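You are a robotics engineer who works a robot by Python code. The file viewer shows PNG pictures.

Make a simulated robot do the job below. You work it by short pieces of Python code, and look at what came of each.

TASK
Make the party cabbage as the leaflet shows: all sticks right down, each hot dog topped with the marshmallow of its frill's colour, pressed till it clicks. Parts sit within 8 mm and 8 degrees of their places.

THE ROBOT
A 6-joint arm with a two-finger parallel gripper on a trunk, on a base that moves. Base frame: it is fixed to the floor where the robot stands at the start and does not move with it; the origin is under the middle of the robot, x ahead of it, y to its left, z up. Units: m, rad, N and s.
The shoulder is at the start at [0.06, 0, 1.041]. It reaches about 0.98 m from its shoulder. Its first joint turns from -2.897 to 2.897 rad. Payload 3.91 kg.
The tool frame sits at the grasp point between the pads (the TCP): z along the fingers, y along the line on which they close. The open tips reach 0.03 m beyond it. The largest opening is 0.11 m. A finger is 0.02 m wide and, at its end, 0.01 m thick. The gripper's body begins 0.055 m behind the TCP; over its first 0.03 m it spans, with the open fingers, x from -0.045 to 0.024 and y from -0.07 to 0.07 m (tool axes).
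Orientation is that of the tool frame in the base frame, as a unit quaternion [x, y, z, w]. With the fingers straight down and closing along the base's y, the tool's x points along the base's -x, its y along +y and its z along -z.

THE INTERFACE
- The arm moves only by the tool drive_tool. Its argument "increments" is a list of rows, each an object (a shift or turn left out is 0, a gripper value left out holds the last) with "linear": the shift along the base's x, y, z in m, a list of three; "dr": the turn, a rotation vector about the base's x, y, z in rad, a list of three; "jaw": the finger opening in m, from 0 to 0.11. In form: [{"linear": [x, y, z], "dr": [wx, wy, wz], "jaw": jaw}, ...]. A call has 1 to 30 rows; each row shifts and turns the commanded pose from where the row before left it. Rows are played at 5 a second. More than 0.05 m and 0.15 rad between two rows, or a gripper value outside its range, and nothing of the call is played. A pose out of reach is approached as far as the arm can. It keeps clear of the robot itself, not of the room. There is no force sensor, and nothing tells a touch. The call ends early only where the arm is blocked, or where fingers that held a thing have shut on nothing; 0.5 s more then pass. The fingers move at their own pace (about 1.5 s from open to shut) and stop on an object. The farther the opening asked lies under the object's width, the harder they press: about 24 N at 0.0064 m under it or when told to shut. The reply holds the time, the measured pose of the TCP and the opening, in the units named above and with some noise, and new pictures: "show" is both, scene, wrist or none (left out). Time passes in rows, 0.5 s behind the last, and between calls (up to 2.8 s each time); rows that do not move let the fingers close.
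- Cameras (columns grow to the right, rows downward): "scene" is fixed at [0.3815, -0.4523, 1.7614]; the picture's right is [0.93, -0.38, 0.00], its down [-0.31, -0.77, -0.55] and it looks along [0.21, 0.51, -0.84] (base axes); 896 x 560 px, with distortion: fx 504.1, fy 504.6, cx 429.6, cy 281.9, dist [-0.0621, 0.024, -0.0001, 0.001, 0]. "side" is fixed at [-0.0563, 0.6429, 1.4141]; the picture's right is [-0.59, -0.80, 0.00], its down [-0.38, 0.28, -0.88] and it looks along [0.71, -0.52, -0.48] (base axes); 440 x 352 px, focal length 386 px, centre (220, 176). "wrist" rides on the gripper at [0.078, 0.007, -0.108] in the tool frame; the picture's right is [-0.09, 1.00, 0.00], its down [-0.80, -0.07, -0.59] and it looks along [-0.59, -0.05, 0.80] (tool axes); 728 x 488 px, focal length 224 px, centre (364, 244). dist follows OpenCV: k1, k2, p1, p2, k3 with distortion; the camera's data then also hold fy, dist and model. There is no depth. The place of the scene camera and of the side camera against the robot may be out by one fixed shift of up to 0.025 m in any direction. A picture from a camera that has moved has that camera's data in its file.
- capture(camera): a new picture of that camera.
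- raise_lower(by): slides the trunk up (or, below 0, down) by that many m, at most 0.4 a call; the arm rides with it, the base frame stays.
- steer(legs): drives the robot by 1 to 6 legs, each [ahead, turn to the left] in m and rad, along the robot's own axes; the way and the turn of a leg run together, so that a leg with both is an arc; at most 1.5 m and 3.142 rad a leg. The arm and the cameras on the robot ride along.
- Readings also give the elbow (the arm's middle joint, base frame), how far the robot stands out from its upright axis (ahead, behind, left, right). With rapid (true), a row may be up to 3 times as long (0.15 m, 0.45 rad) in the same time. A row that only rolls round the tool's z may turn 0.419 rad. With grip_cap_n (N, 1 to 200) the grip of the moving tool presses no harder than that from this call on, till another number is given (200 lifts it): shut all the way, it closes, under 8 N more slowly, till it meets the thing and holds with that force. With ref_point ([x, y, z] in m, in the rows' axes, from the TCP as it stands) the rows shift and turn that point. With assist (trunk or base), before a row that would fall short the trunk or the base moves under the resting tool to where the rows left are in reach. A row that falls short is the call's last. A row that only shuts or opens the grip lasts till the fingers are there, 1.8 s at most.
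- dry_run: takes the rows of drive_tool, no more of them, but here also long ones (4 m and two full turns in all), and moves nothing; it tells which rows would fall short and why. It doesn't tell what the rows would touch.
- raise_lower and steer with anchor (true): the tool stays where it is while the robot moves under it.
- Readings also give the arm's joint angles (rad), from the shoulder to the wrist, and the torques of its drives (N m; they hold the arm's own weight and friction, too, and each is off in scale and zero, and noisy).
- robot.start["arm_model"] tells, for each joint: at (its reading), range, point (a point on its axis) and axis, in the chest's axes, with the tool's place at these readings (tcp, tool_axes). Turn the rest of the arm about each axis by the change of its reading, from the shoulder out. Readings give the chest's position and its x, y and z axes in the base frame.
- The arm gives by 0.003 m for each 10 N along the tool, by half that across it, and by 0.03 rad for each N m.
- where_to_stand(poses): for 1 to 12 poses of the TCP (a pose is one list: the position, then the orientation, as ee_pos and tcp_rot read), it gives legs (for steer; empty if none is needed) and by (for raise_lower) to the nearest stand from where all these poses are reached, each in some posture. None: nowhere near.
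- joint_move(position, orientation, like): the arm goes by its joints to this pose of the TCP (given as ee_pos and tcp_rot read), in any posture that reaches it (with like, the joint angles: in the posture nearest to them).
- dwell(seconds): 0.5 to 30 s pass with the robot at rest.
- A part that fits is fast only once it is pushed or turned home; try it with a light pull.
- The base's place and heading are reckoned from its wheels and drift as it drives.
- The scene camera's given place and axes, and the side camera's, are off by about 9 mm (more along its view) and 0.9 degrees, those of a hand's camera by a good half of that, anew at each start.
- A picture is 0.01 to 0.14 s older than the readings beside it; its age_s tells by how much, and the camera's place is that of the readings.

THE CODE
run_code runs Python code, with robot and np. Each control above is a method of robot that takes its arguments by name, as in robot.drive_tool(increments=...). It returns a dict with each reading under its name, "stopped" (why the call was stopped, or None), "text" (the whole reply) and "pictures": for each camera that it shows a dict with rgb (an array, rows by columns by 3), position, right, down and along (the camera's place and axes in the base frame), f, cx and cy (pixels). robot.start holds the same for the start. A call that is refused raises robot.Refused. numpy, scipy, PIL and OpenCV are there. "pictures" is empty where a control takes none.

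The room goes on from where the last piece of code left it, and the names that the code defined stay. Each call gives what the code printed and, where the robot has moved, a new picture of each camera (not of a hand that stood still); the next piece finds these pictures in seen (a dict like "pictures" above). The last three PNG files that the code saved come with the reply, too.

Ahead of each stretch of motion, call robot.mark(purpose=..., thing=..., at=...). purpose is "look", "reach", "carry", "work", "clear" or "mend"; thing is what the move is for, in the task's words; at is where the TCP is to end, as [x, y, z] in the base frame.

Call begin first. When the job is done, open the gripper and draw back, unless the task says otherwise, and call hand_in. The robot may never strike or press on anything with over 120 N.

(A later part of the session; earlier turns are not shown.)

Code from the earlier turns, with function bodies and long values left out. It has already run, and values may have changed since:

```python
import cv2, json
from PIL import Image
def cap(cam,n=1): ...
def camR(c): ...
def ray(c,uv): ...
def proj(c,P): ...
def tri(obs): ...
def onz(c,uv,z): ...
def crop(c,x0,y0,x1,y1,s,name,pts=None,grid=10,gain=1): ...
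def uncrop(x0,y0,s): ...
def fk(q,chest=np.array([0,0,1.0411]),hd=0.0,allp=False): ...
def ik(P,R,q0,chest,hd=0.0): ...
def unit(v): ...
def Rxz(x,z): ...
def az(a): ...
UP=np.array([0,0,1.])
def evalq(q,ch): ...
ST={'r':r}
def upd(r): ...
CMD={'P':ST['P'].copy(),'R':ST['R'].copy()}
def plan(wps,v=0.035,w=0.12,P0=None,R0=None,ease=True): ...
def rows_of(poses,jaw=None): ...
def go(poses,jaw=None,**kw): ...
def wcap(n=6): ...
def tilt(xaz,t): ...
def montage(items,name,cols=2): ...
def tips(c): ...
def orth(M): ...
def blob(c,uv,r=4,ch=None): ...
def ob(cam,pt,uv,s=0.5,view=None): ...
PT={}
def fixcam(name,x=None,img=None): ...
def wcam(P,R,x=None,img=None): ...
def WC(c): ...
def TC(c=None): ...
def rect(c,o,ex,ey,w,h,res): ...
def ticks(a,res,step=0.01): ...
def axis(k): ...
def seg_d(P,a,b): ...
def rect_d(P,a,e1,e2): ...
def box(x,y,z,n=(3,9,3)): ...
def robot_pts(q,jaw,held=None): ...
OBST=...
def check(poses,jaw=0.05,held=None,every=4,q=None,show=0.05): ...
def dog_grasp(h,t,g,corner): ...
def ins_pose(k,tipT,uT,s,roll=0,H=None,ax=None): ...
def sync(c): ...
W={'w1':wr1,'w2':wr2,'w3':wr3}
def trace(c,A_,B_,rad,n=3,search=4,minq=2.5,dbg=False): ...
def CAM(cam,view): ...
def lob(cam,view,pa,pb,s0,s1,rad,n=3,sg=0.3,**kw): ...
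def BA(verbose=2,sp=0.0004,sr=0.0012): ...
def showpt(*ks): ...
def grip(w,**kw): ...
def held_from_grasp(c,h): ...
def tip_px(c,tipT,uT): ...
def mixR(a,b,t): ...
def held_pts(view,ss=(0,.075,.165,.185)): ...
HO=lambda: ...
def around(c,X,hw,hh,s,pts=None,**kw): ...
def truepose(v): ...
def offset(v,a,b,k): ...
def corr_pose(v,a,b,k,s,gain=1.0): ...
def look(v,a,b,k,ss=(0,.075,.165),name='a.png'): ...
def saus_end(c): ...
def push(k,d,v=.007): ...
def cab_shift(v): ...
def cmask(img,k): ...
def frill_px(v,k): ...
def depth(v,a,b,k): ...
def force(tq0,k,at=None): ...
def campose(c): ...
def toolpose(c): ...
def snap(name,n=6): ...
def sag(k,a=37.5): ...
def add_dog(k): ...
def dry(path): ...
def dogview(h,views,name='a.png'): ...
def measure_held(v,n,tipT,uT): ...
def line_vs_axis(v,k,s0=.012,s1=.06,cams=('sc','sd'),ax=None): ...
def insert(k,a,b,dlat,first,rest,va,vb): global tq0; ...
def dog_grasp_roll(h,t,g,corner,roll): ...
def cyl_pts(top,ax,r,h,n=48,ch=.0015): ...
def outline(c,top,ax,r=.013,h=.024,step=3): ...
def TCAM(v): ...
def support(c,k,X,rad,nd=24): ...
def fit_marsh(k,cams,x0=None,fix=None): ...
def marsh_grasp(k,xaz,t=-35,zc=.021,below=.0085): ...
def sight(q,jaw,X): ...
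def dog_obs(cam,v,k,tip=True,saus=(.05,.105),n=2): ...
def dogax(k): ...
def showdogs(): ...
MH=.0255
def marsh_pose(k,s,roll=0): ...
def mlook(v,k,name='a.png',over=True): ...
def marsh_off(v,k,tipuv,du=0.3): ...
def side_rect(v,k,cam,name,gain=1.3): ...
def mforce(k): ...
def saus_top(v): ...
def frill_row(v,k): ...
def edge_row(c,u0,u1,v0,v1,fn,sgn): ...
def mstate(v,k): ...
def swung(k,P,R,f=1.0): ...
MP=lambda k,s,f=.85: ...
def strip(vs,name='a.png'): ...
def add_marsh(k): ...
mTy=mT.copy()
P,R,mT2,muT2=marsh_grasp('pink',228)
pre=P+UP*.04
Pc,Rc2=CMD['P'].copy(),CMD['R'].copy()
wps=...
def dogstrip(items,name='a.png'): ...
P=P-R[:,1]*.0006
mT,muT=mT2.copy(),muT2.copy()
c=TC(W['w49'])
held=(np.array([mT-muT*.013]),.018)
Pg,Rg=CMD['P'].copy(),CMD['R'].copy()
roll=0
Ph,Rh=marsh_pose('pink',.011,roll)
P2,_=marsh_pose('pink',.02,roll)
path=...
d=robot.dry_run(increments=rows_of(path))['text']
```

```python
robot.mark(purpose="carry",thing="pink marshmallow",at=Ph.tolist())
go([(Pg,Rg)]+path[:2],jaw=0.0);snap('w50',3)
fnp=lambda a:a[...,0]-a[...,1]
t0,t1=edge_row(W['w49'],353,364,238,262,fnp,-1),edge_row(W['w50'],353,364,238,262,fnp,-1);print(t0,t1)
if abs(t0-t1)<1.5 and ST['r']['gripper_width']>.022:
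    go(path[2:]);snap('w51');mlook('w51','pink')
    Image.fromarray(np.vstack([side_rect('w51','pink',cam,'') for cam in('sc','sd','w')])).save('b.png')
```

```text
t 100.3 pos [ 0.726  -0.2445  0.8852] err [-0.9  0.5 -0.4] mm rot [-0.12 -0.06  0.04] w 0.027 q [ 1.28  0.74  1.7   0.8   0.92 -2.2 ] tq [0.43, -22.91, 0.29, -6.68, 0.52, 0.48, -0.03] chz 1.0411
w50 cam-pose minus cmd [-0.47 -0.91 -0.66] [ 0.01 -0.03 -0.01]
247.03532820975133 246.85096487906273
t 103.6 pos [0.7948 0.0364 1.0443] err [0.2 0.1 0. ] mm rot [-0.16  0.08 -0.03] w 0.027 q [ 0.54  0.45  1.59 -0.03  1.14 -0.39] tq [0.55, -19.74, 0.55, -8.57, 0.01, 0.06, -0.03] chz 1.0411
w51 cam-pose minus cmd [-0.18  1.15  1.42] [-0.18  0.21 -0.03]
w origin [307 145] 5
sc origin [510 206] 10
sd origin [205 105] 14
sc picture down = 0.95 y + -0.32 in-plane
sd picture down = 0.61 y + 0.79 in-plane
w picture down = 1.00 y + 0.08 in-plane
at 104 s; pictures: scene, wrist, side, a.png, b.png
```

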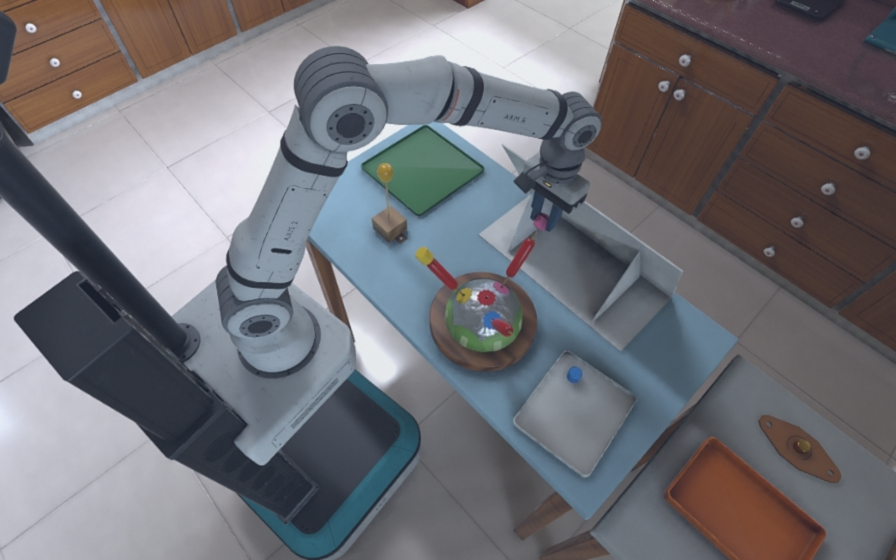

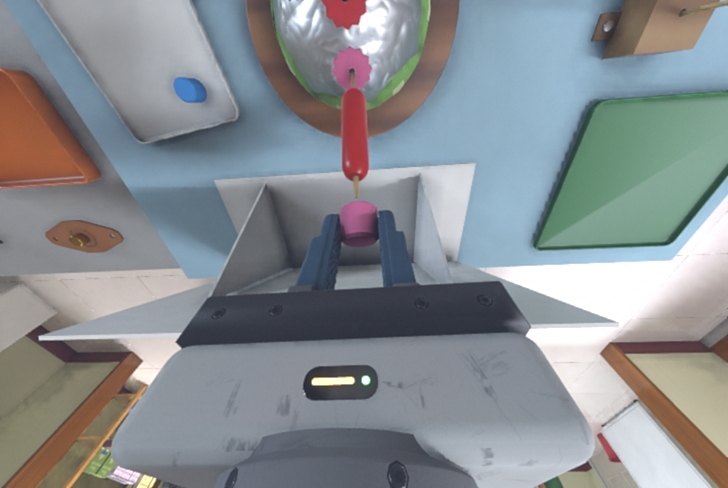

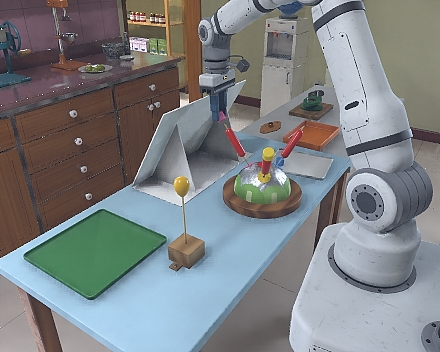

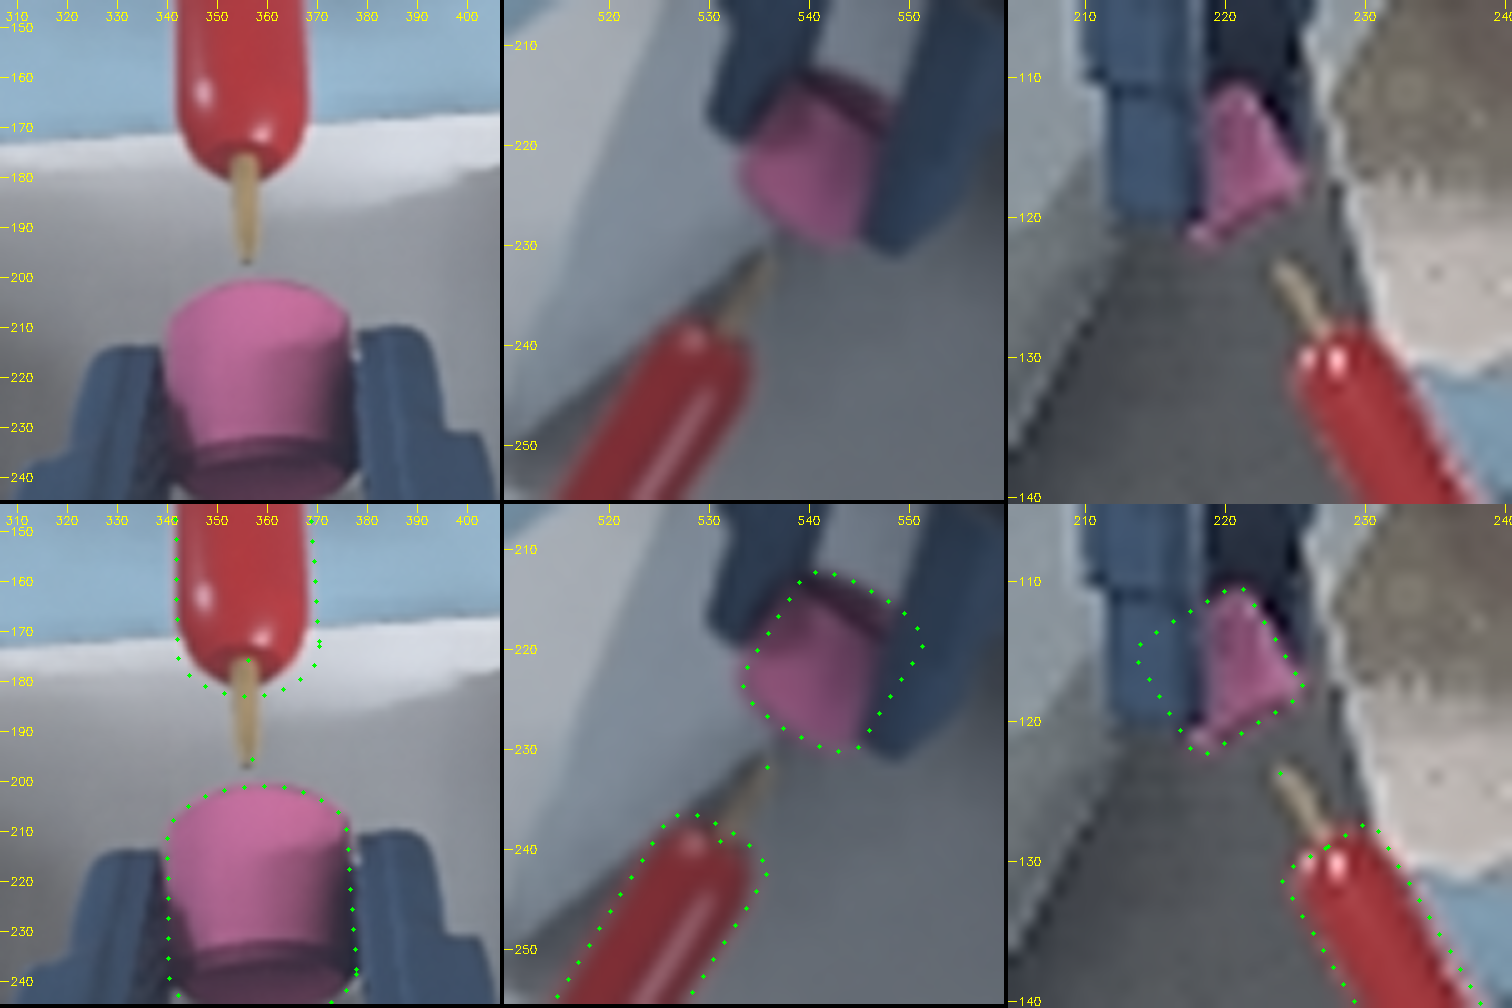

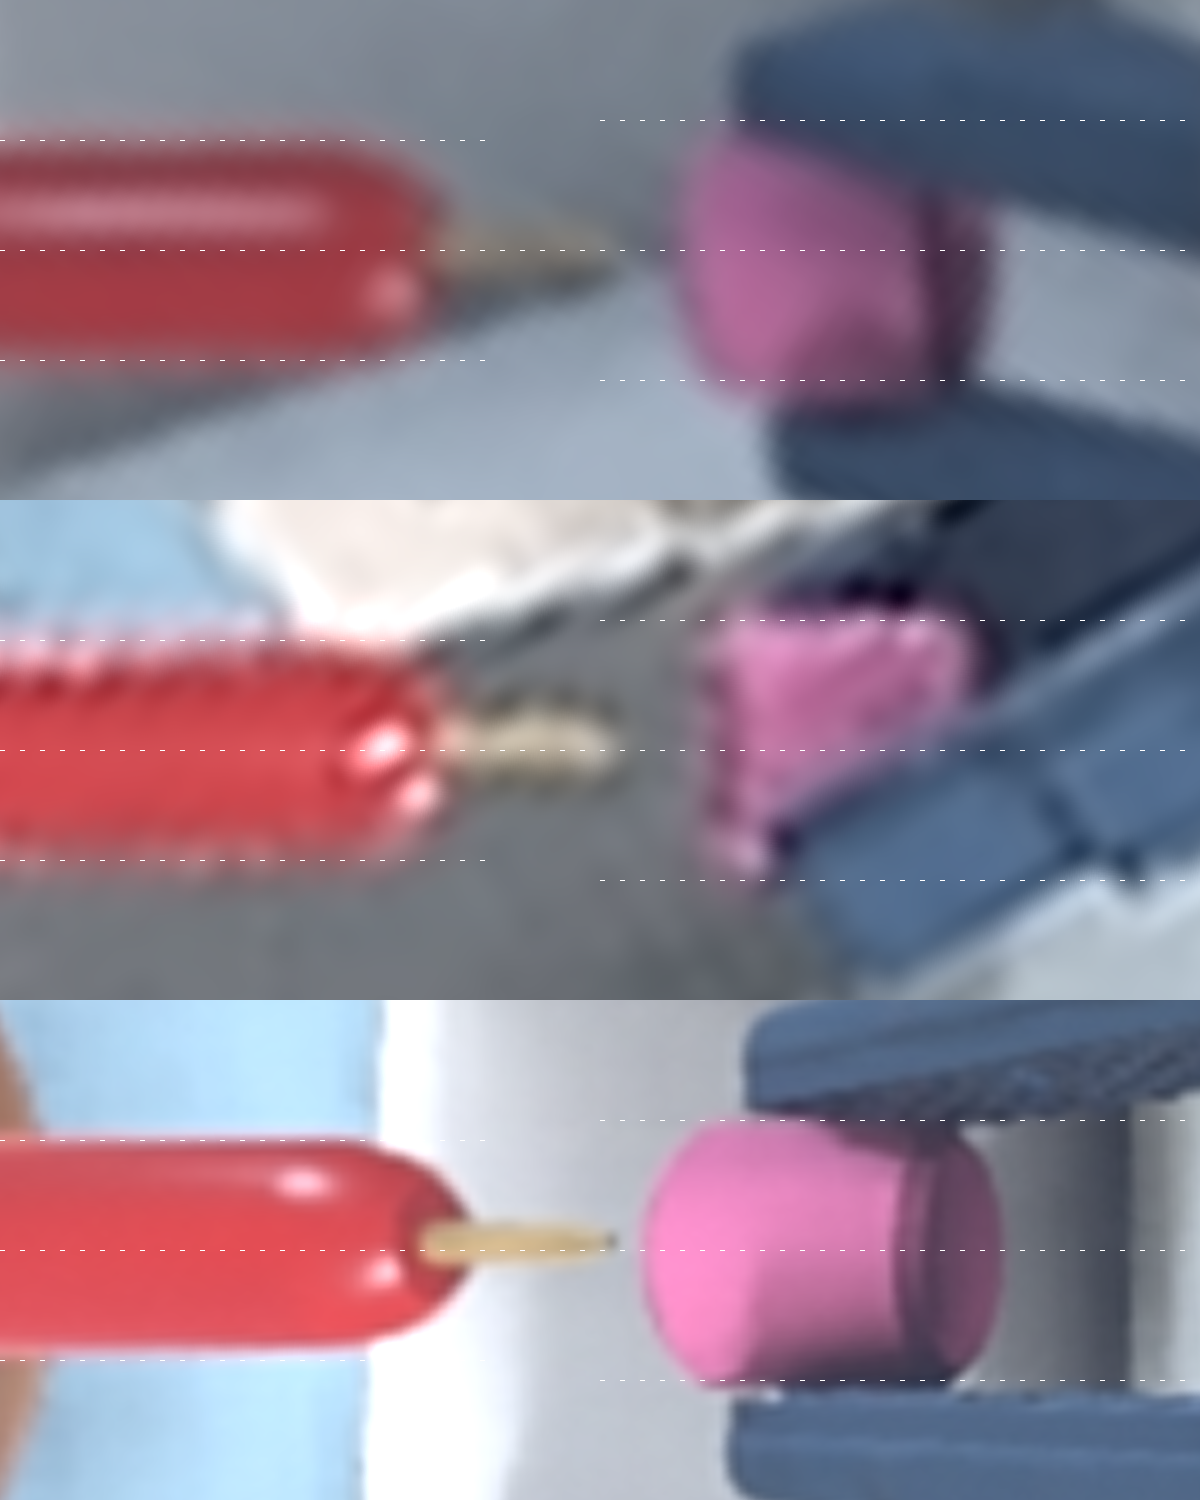

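```python
h,dy,ey,ep=marsh_off('w51','pink',(356.0,197.5),du=0)
tq0=np.array(ST['r']['joint torques']);ax=dogax('pink');P0m=CMD['P']-ey*.001+ep*.0015-ax*.0102;Rc=CMD['R'].copy()
robot.mark(purpose="work",thing="pink marshmallow",at=MP('pink',.0175,1)[0].tolist())
go([MP('pink',s,0) for s in(-.006,-.002,.002,.007)]);snap('w52',3);mstate('w52','pink')
if mforce('pink')<4:
    go([MP('pink',s,f) for s,f in((.011,.3),(.014,.7),(.016,1),(.019,1),(.0215,1))]);snap('w53',3);mstate('w53','pink');strip(('w45','w52','w53'))
else: mlook('w52','pink')
```

```text
by pose: height 11.4 y 0.32 in-plane -0.26
by hand picture: height 9.6, tip is at tool y -1.10
t 104.7 pos [0.7856 0.0329 1.0301] err [-0.8  1.1  0.4] mm rot [-0.16  0.08  0.08] w 0.027 q [ 0.55  0.44  1.64 -0.04  1.09 -0.4 ] tq [0.31, -19.78, 0.54, -8.03, -0.09, 0.05, 0.05] chz 1.0411
w52 cam-pose minus cmd [-0.76  0.01  0.55] [-0.11  0.15 -0.1 ]
w52 F 0.3 | sausage lower end row 100.87 | marshmallow top row 246.33 | red hole [348.67  -1.37]
t 105.9 pos [0.774  0.0244 1.0265] err [1.1 0.3 4.1] mm rot [-0.03  0.11  0.09] w 0.027 q [ 0.57  0.41  1.72 -0.    1.02 -0.44] tq [1.44, -14.2, 0.46, -3.18, -0.49, 0.96, 0.0] chz 1.0413
w53 cam-pose minus cmd [1.22 0.9  2.22] [-0.09  0.09  0.04]
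w53 F 8.9 | sausage lower end row 110.91 | marshmallow top row 246.87 | red hole [347.31  16.61]
at 106 s; pictures: scene, wrist, side, a.png
```

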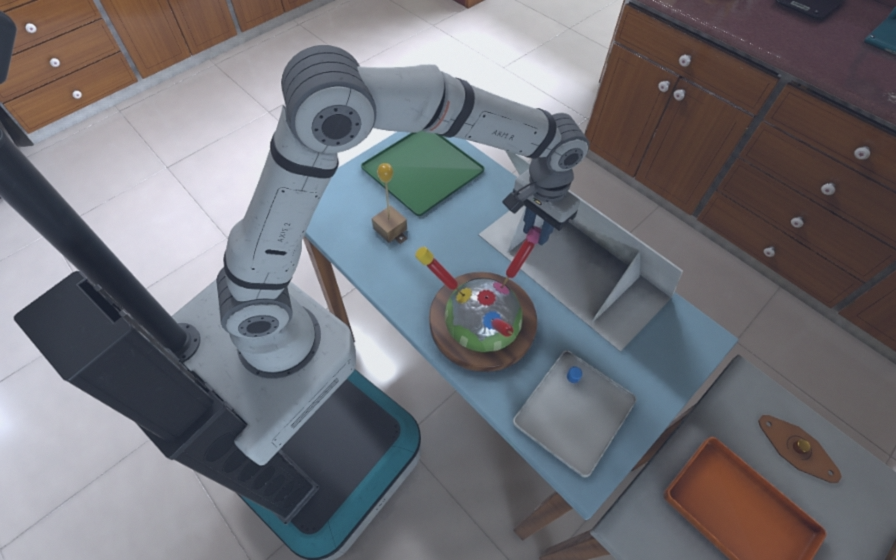

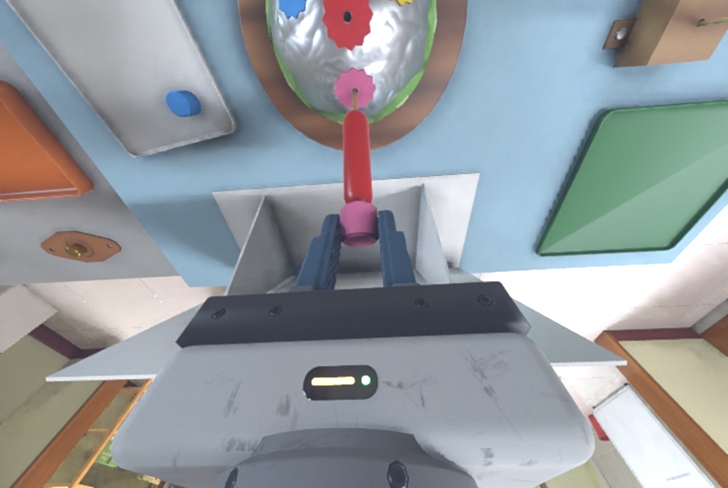

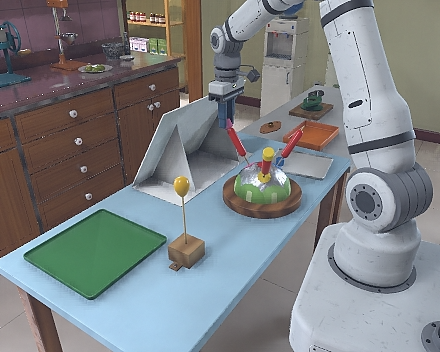

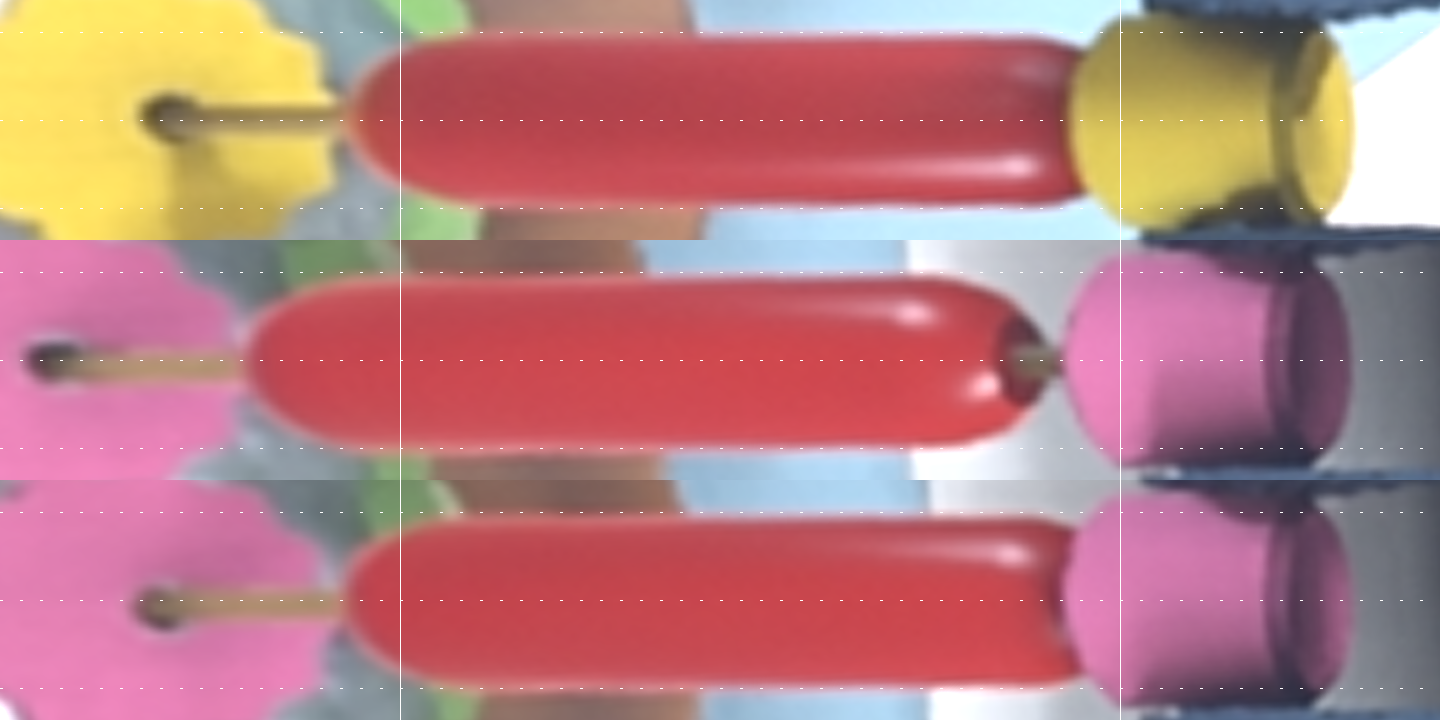

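```python
P0m=P0m+ey*.0004
go([MP('pink',s,1) for s in(.018,.0155,.0135)]);snap('w54',3);mstate('w54','pink')
lowend=lambda v:edge_row(W[v],348,362,92,130,lambda a:(a[...,0]-a[...,1]-np.abs(a[...,1]-a[...,2]))/(a.sum(2)+60),1)
vs=['w53','w54']
if abs(lowend('w54')-lowend('w53'))<.8:
    go([MP('pink',s,1) for s in(.017,.019)]);snap('w55',3);mstate('w55','pink');vs.append('w55')
strip(vs)
```

```text
t 106.8 pos [0.7771 0.0267 1.0299] err [0.1 0.6 0.9] mm rot [-0.16  0.2  -0.02] w 0.027 q [ 0.57  0.41  1.7  -0.    1.03 -0.43] tq [-0.03, -19.29, 0.47, -8.16, -0.07, 0.06, 0.08] chz 1.0411
w54 cam-pose minus cmd [-0.42 -0.99  1.57] [-0.13  0.23  0.09]
w54 F 0.3 | sausage lower end row 110.19 | marshmallow top row 246.85 | red hole [346.85  13.67]
t 107.4 pos [0.7759 0.0252 1.0273] err [1.8 0.2 2.8] mm rot [-0.14  0.09 -0.02] w 0.027 q [ 0.57  0.41  1.71 -0.    1.02 -0.44] tq [0.43, -16.81, 0.32, -5.73, -0.35, 0.43, 0.04] chz 1.0412
w55 cam-pose minus cmd [1.72 0.14 2.61] [-0.08  0.15  0.04]
w55 F 4.3 | sausage lower end row 110.94 | marshmallow top row 246.86 | red hole [347.28  16.21]
at 107 s; pictures: scene, wrist, side, a.png
```

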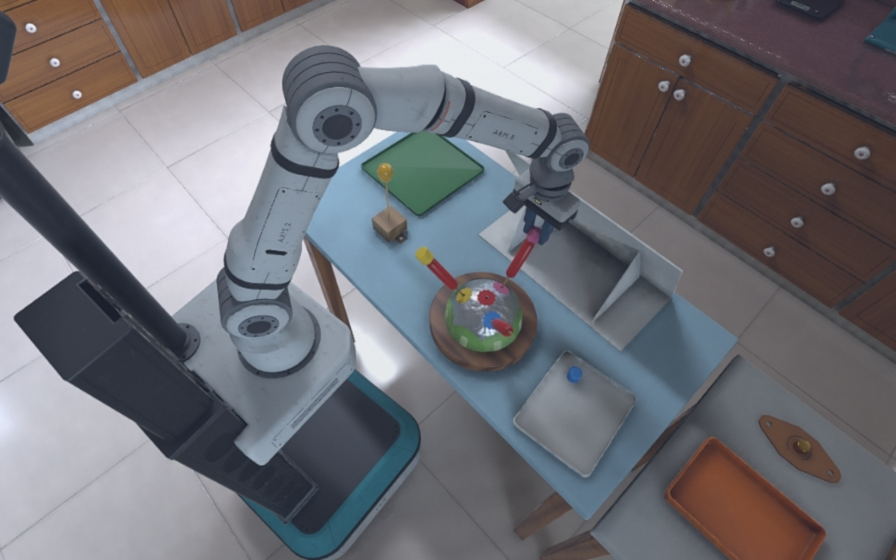

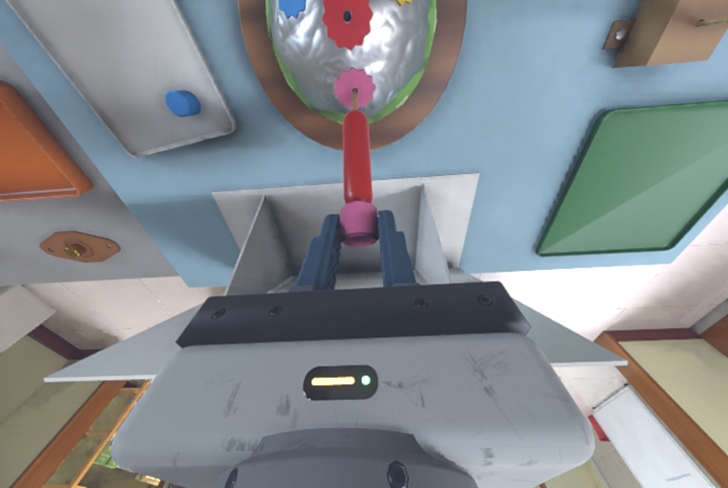

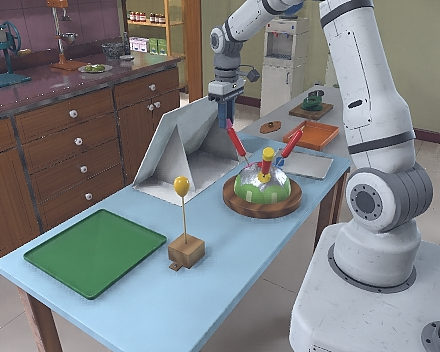

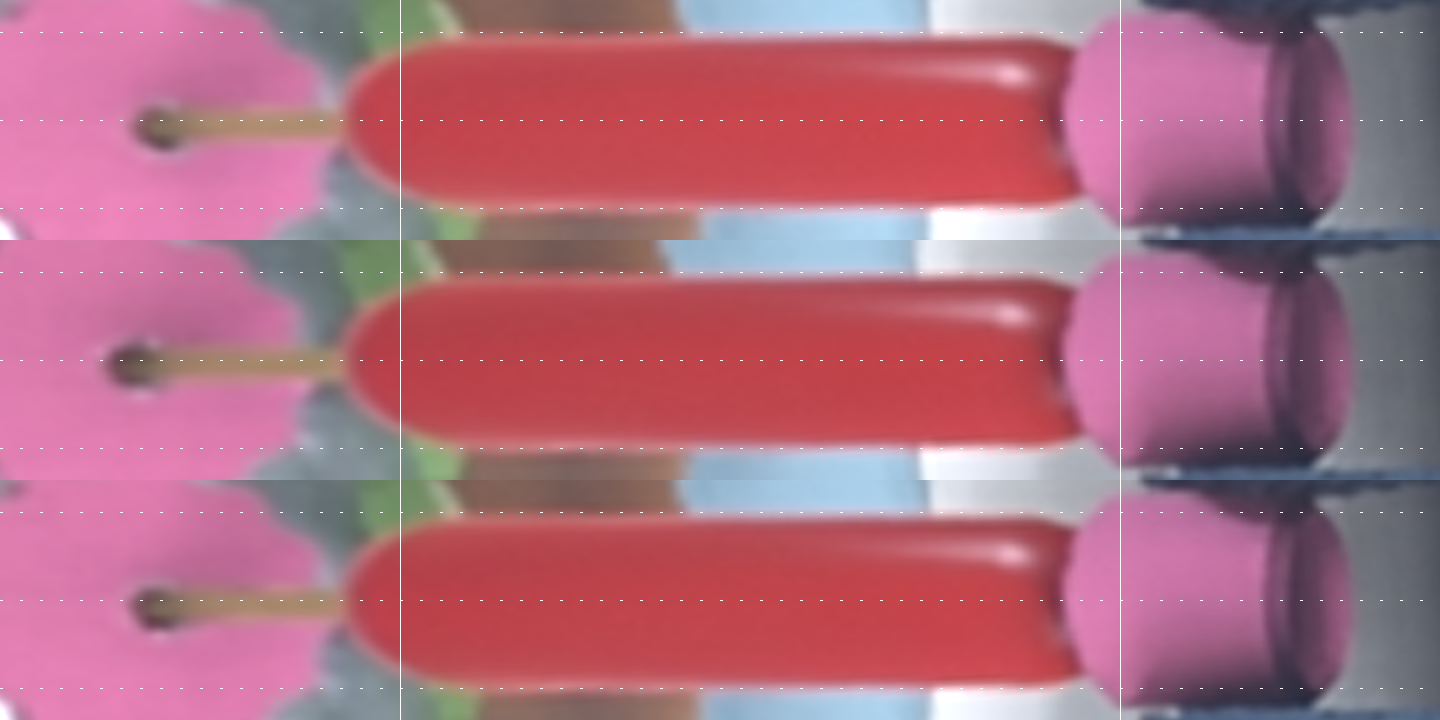

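```python
add_marsh('pink')
P,R,mT2,muT2=marsh_grasp('blue',212);pre=P+UP*.04
Pc,Rc2=CMD['P'].copy(),CMD['R'].copy()
wps=[(Pc+UP*.055,Rc2),((.775,-.08,1.085),mixR(Rc2,R,.1)),((.765,-.19,1.02),mixR(Rc2,R,.6)),(pre+UP*.04,R),(pre,R)]
path=plan(wps,v=.034,w=.12)
q=check(path+[(P,R)],.044);print(len(path))
d=robot.dry_run(increments=rows_of(path))['text'];print(d);assert 'every row' in d
def minclear(path,jaw,skip=(),held=None):
    q=ST['q'];m=9
    for p,R_ in path:
        q,e=ik(p,R_,q,ST['ch'],ST['hd'])
        m=min([m]+[(g(X)-r_).min() for a,(X,r_) in robot_pts(q,jaw,held).items() for b,g in OBST.items() if (a,b) not in skip])
    return m
assert minclear(path+[(P,R)],.044,[('fing','table'),('fing','dog_pink')])>.022
robot.mark(purpose="clear",thing="pink marshmallow",at=path[4][0].tolist())
grip(.044);go(path[:5]);snap('w56',3)
robot.mark(purpose="reach",thing="blue marshmallow",at=P.tolist())
go(path[5:]);snap('w57')
c=CAM('w','w57');crop(c,290,130,430,270,6,'b.png',pts=outline(c,PT['mblue'],UP,h=MH))
```

```text
0 [0.7741 0.025  1.0411] [ 0.58  0.39  1.7   0.    1.05 -0.44]  
4 [ 0.7747 -0.0692  1.0833] [ 0.76  0.37  1.61  0.04  1.12 -0.66]  
8 [ 0.7656 -0.1827  1.0212] [ 1.05  0.45  1.7   0.41  0.86 -1.28]  
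12 [ 0.7621 -0.2102  0.8948] [ 1.18  0.67  1.81  0.99  0.71 -2.03]  
14 [ 0.7621 -0.2102  0.8382] [ 1.18  0.78  1.81  1.1   0.66 -2.18]  
  near: fing-table 6@14, fing-dog_pink 7@0, body-dog_blue 44@11, body-leaf 47@0
14
every row is in reach
t 108.3 w 0.0439 None [0.18, -18.81, 0.27, -8.34, -0.05, 0.09, 0.02]
t 109.8 pos [ 0.7732 -0.069   1.084 ] err [-1.5  0.2  0.7] mm rot [-0.27  0.08  0.07] w 0.0439 q [ 0.76  0.37  1.61  0.04  1.12 -0.66] tq [0.17, -18.78, 0.27, -8.3, -0.03, -0.15, 0.07] chz 1.0411
w56 cam-pose minus cmd [-1.66 -0.34 -0.16] [-0.12  0.03  0.13]
t 111.9 pos [ 0.7624 -0.2113  0.8771] err [ 0.3 -1.1 -1.1] mm rot [-0.34 -0.08  0.02] w 0.0439 q [ 1.18  0.7   1.81  1.02  0.69 -2.08] tq [0.2, -22.7, 0.22, -6.23, 0.29, 0.23, 0.08] chz 1.0411
w57 cam-pose minus cmd [-0.36  0.06 -0.43] [-0.26 -0.19  0.08]
at 112 s; pictures: scene, wrist, side, b.png
```

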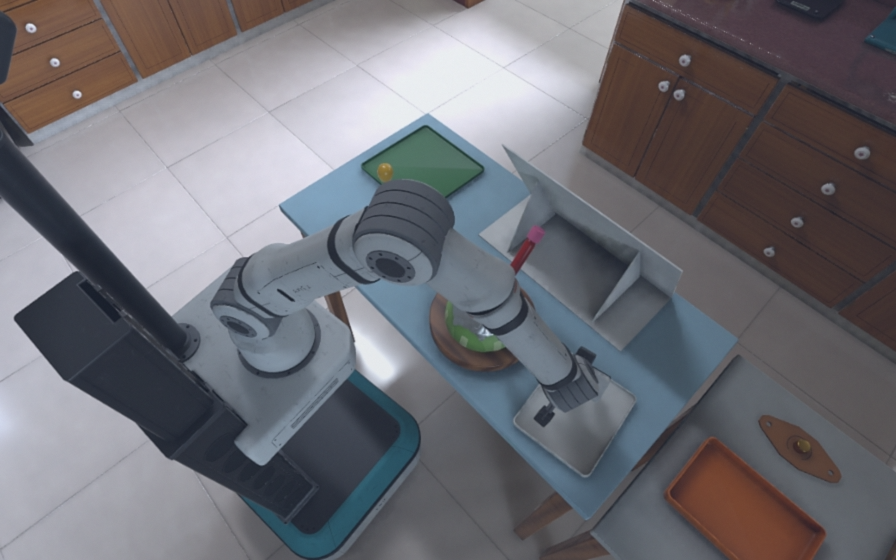

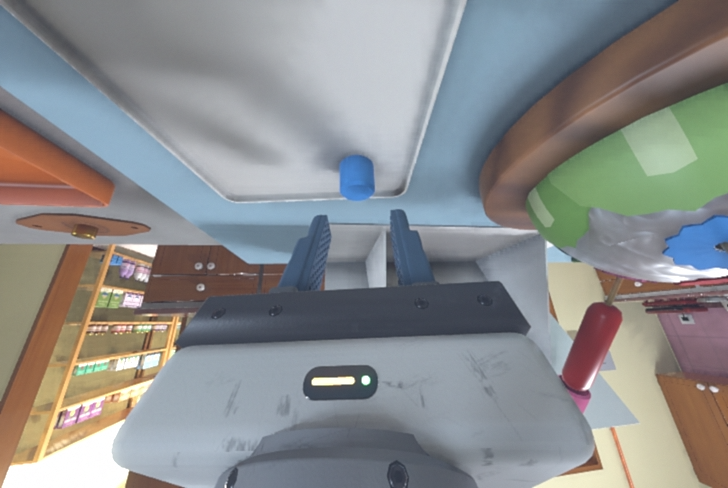

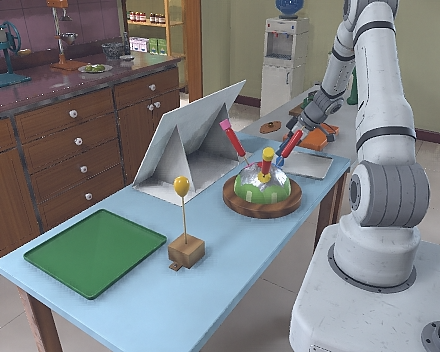

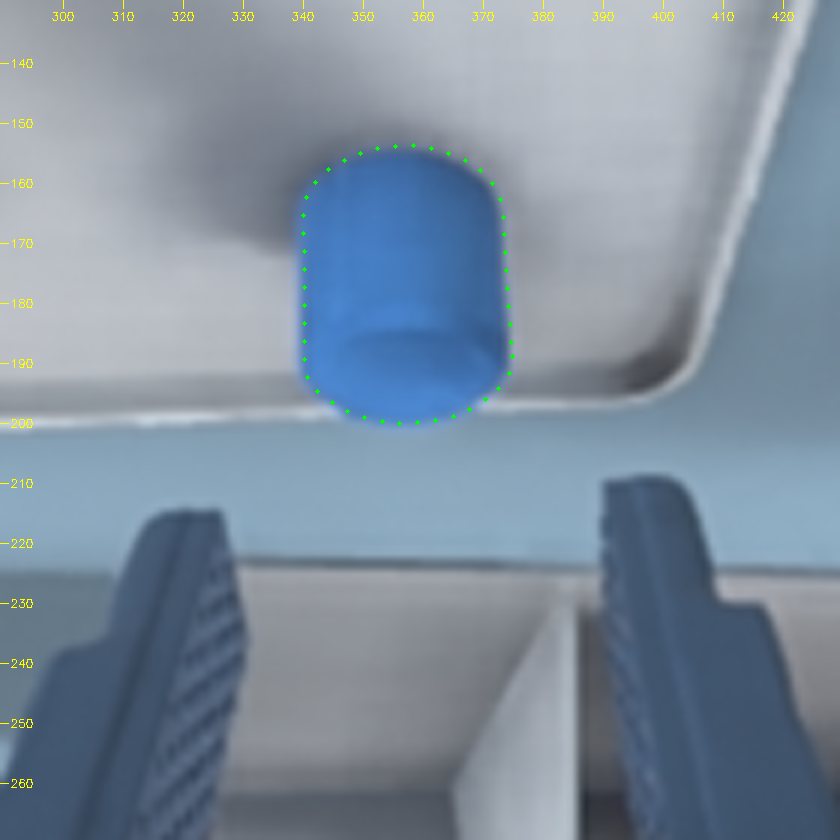

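```python
go(plan([(P,R)],v=0.018));grip(0.0);snap('w58',4)
mT,muT=mT2.copy(),muT2.copy()
Pg,Rg=CMD['P'].copy(),CMD['R'].copy();roll=-10
Ph,Rh=marsh_pose('blue',.011,roll);P2,_=marsh_pose('blue',.025,roll)
path=plan([(Pg+UP*.06,Rg),((.76,-.21,1.0),mixR(Rg,Rh,.25)),((.715,-.2,1.075),mixR(Rg,Rh,.62)),(P2+UP*.015,Rh),(Ph,Rh)],v=.032,w=.125)
q=check(path,.027,held);print(len(path))
d=robot.dry_run(increments=rows_of(path))['text'];print(d);assert 'every row' in d
assert minclear(path[:-3],.027,[('fing','table')])>.03 and ST['r']['gripper_width']>.022
robot.mark(purpose="carry",thing="blue marshmallow",at=Ph.tolist())
go(path);snap('w59');mlook('w59','blue')
Image.fromarray(np.vstack([side_rect('w59','blue',cam,'') for cam in('sd','w')])).save('b.png')
```

```text
t 113.2 pos [ 0.7613 -0.2103  0.8383] err [-0.8 -0.1  0.1] mm rot [-0.34 -0.08  0.02] w 0.0439 q [ 1.18  0.77  1.81  1.1   0.65 -2.18] tq [0.15, -23.02, 0.12, -5.33, 0.42, 0.26, -0.03] chz 1.0411
t 114.3 w 0.0271 None [0.13, -22.82, 0.44, -5.87, 0.31, 0.38, 0.03]
w58 cam-pose minus cmd [-0.34 -0.41 -0.47] [-0.21  0.07 -0.03]
0 [ 0.7621 -0.2102  0.8541] [ 1.18  0.75  1.81  1.07  0.67 -2.14]  
4 [ 0.761  -0.2101  0.9507] [ 1.15  0.54  1.84  0.84  0.65 -1.54]  
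8 [ 0.7507 -0.2079  1.0155] [ 1.1   0.4   1.83  0.49  0.65 -0.68]  
12 [ 0.7267 -0.2026  1.0556] [1.06 0.31 1.8  0.18 0.78 0.08]  
16 [ 0.6926 -0.1924  1.0739] [1.03 0.27 1.79 0.03 0.96 0.67]  
20 [ 0.649  -0.1776  1.0717] [1.04 0.24 1.82 0.   1.11 1.15]  
23 [ 0.6328 -0.1631  1.0446] [1.04 0.26 1.89 0.01 1.1  1.34]  
  near: held-dog_blue -2@23, fing-dog_blue 11@23, held-table 13@0, fing-table 22@0, body-dog_blue 38@3
24
every row is in reach
t 119.6 pos [ 0.6327 -0.164   1.0448] err [-0.1 -0.9  0.2] mm rot [ 0.08  0.2  -0.03] w 0.0271 q [1.04 0.26 1.89 0.01 1.1  1.33] tq [0.31, -15.88, 0.27, -7.87, 0.06, 0.06, -0.02] chz 1.0411
w59 cam-pose minus cmd [-0.54 -1.2  -0.25] [ 0.18  0.18 -0.08]
w origin [307 145] 5
sc origin [486 308] 10
sd origin [286 107] 14
sd picture down = 0.56 y + -0.83 in-plane
w picture down = 1.00 y + 0.08 in-plane
at 120 s; pictures: scene, wrist, side, a.png, b.png
```

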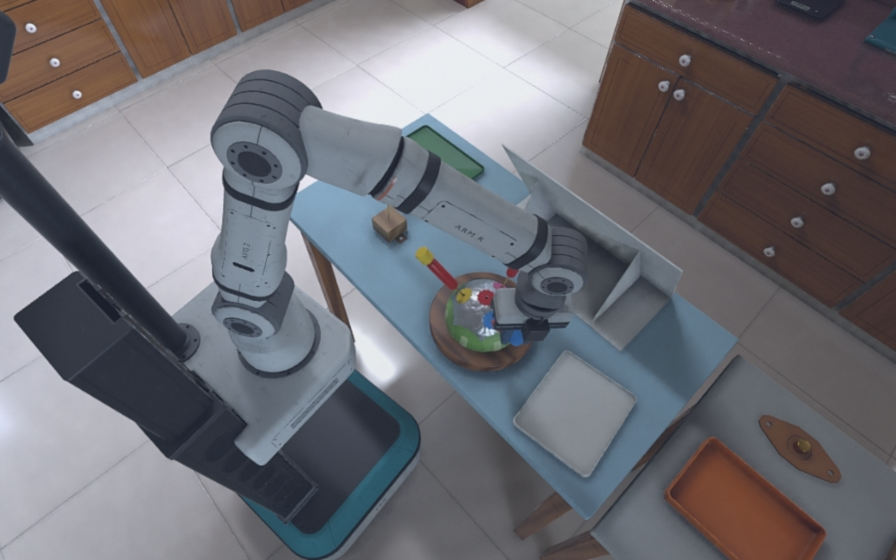

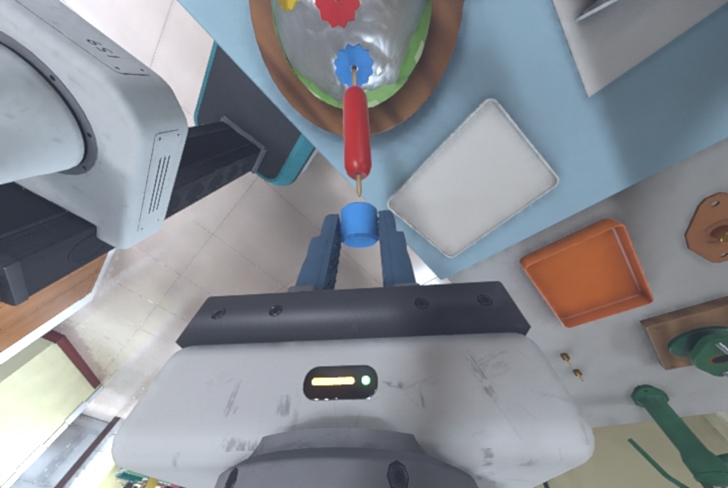

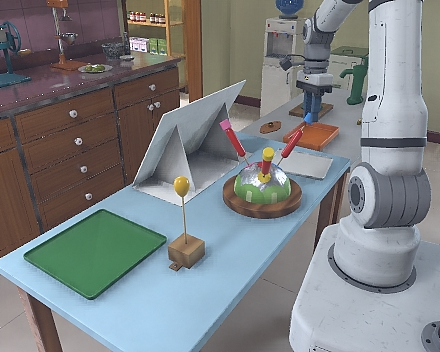

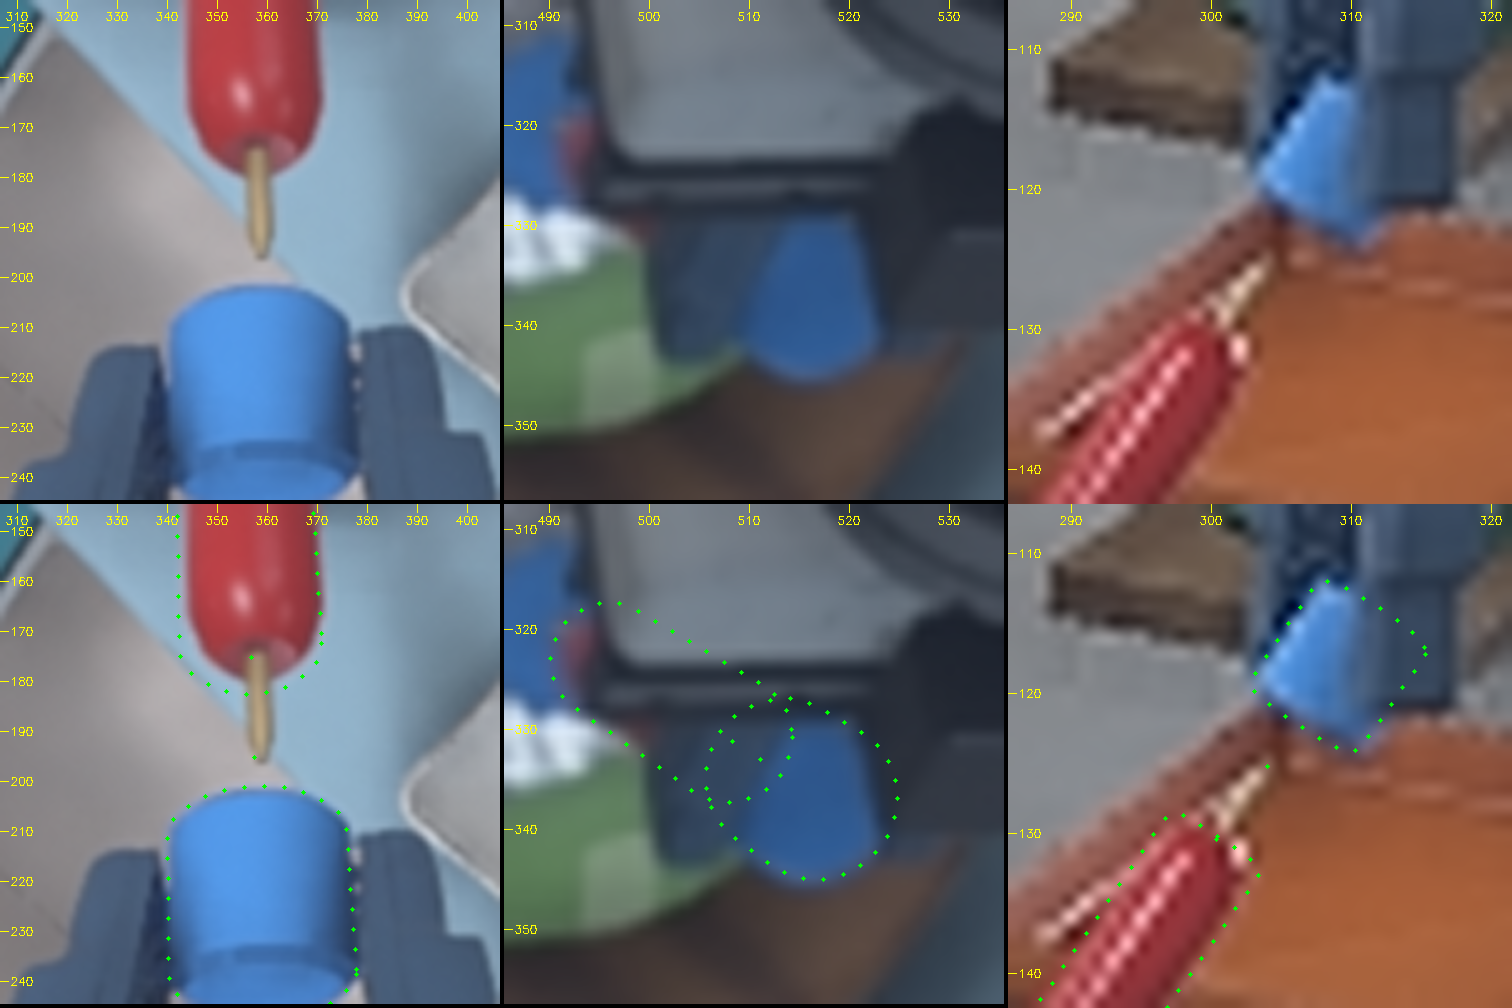

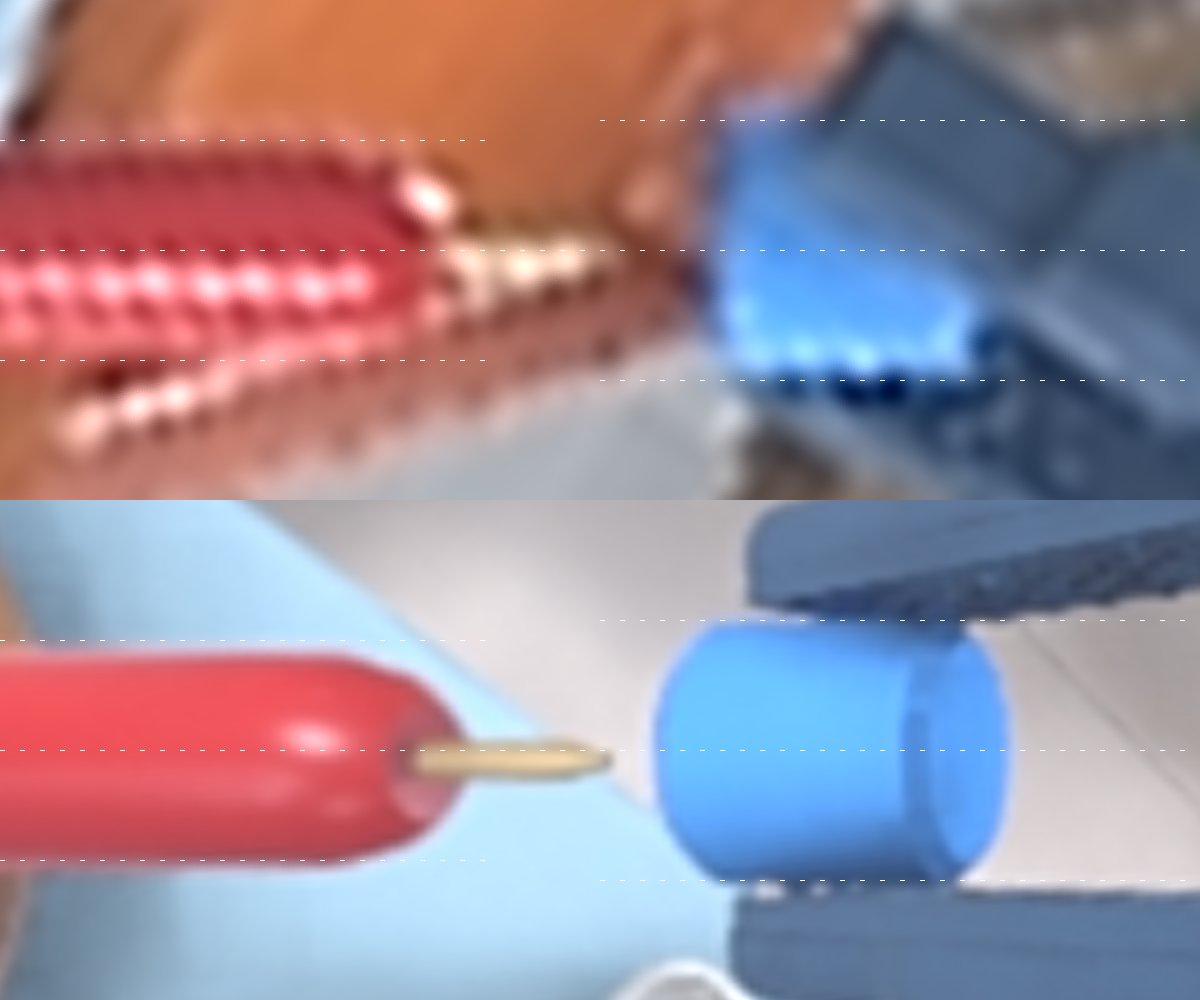

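```python
h,dy,ey,ep=marsh_off('w59','blue',(358.8,196.5),du=0.2)
tq0=np.array(ST['r']['joint torques']);ax=dogax('blue');P0m=CMD['P']+ey*.0007-ep*.0011-ax*.0112;Rc=CMD['R'].copy()
robot.mark(purpose="work",thing="blue marshmallow",at=MP('blue',.0175,1)[0].tolist())
go([MP('blue',s,0) for s in(-.006,-.002,.002,.007)]);snap('w60',3);mstate('w60','blue')
if mforce('blue')<4:
    go([MP('blue',s,f) for s,f in((.011,.3),(.014,.7),(.016,.9),(.019,.9),(.0215,.9))]);snap('w61',3);mstate('w61','blue');strip(('w53','w60','w61'))
else: mlook('w60','blue')
```

```text
by pose: height 11.3 y -0.08 in-plane 0.44
by hand picture: height 10.3, tip is at tool y 0.87
t 120.6 pos [ 0.6353 -0.1526  1.031 ] err [-0.6 -0.9  0.2] mm rot [0.08 0.19 0.06] w 0.0271 q [1.02 0.27 1.92 0.02 1.06 1.35] tq [0.44, -15.31, 0.44, -7.63, 0.03, 0.09, 0.01] chz 1.0411
w60 cam-pose minus cmd [-1.02 -0.71 -0.99] [ 0.04  0.08 -0.09]
w60 F 0.0 | sausage lower end row 102.00 | marshmallow top row 247.15 | red hole [335.23  10.21]
t 122.0 pos [ 0.6407 -0.142   1.0256] err [ 0.7 -4.1  2.9] mm rot [0.14 0.15 0.4 ] w 0.0271 q [ 0.97  0.27  1.93 -0.02  1.04  1.41] tq [-3.41, -10.42, 0.37, -4.28, 1.43, 0.25, 0.01] chz 1.0404
w61 cam-pose minus cmd [-0.85 -3.72  3.47] [-0.02  0.11  0.26]
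w61 F 12.4 | sausage lower end row 111.85 | marshmallow top row 247.15 | red hole [336.67  20.27]
at 122 s; pictures: scene, wrist, side, a.png
```

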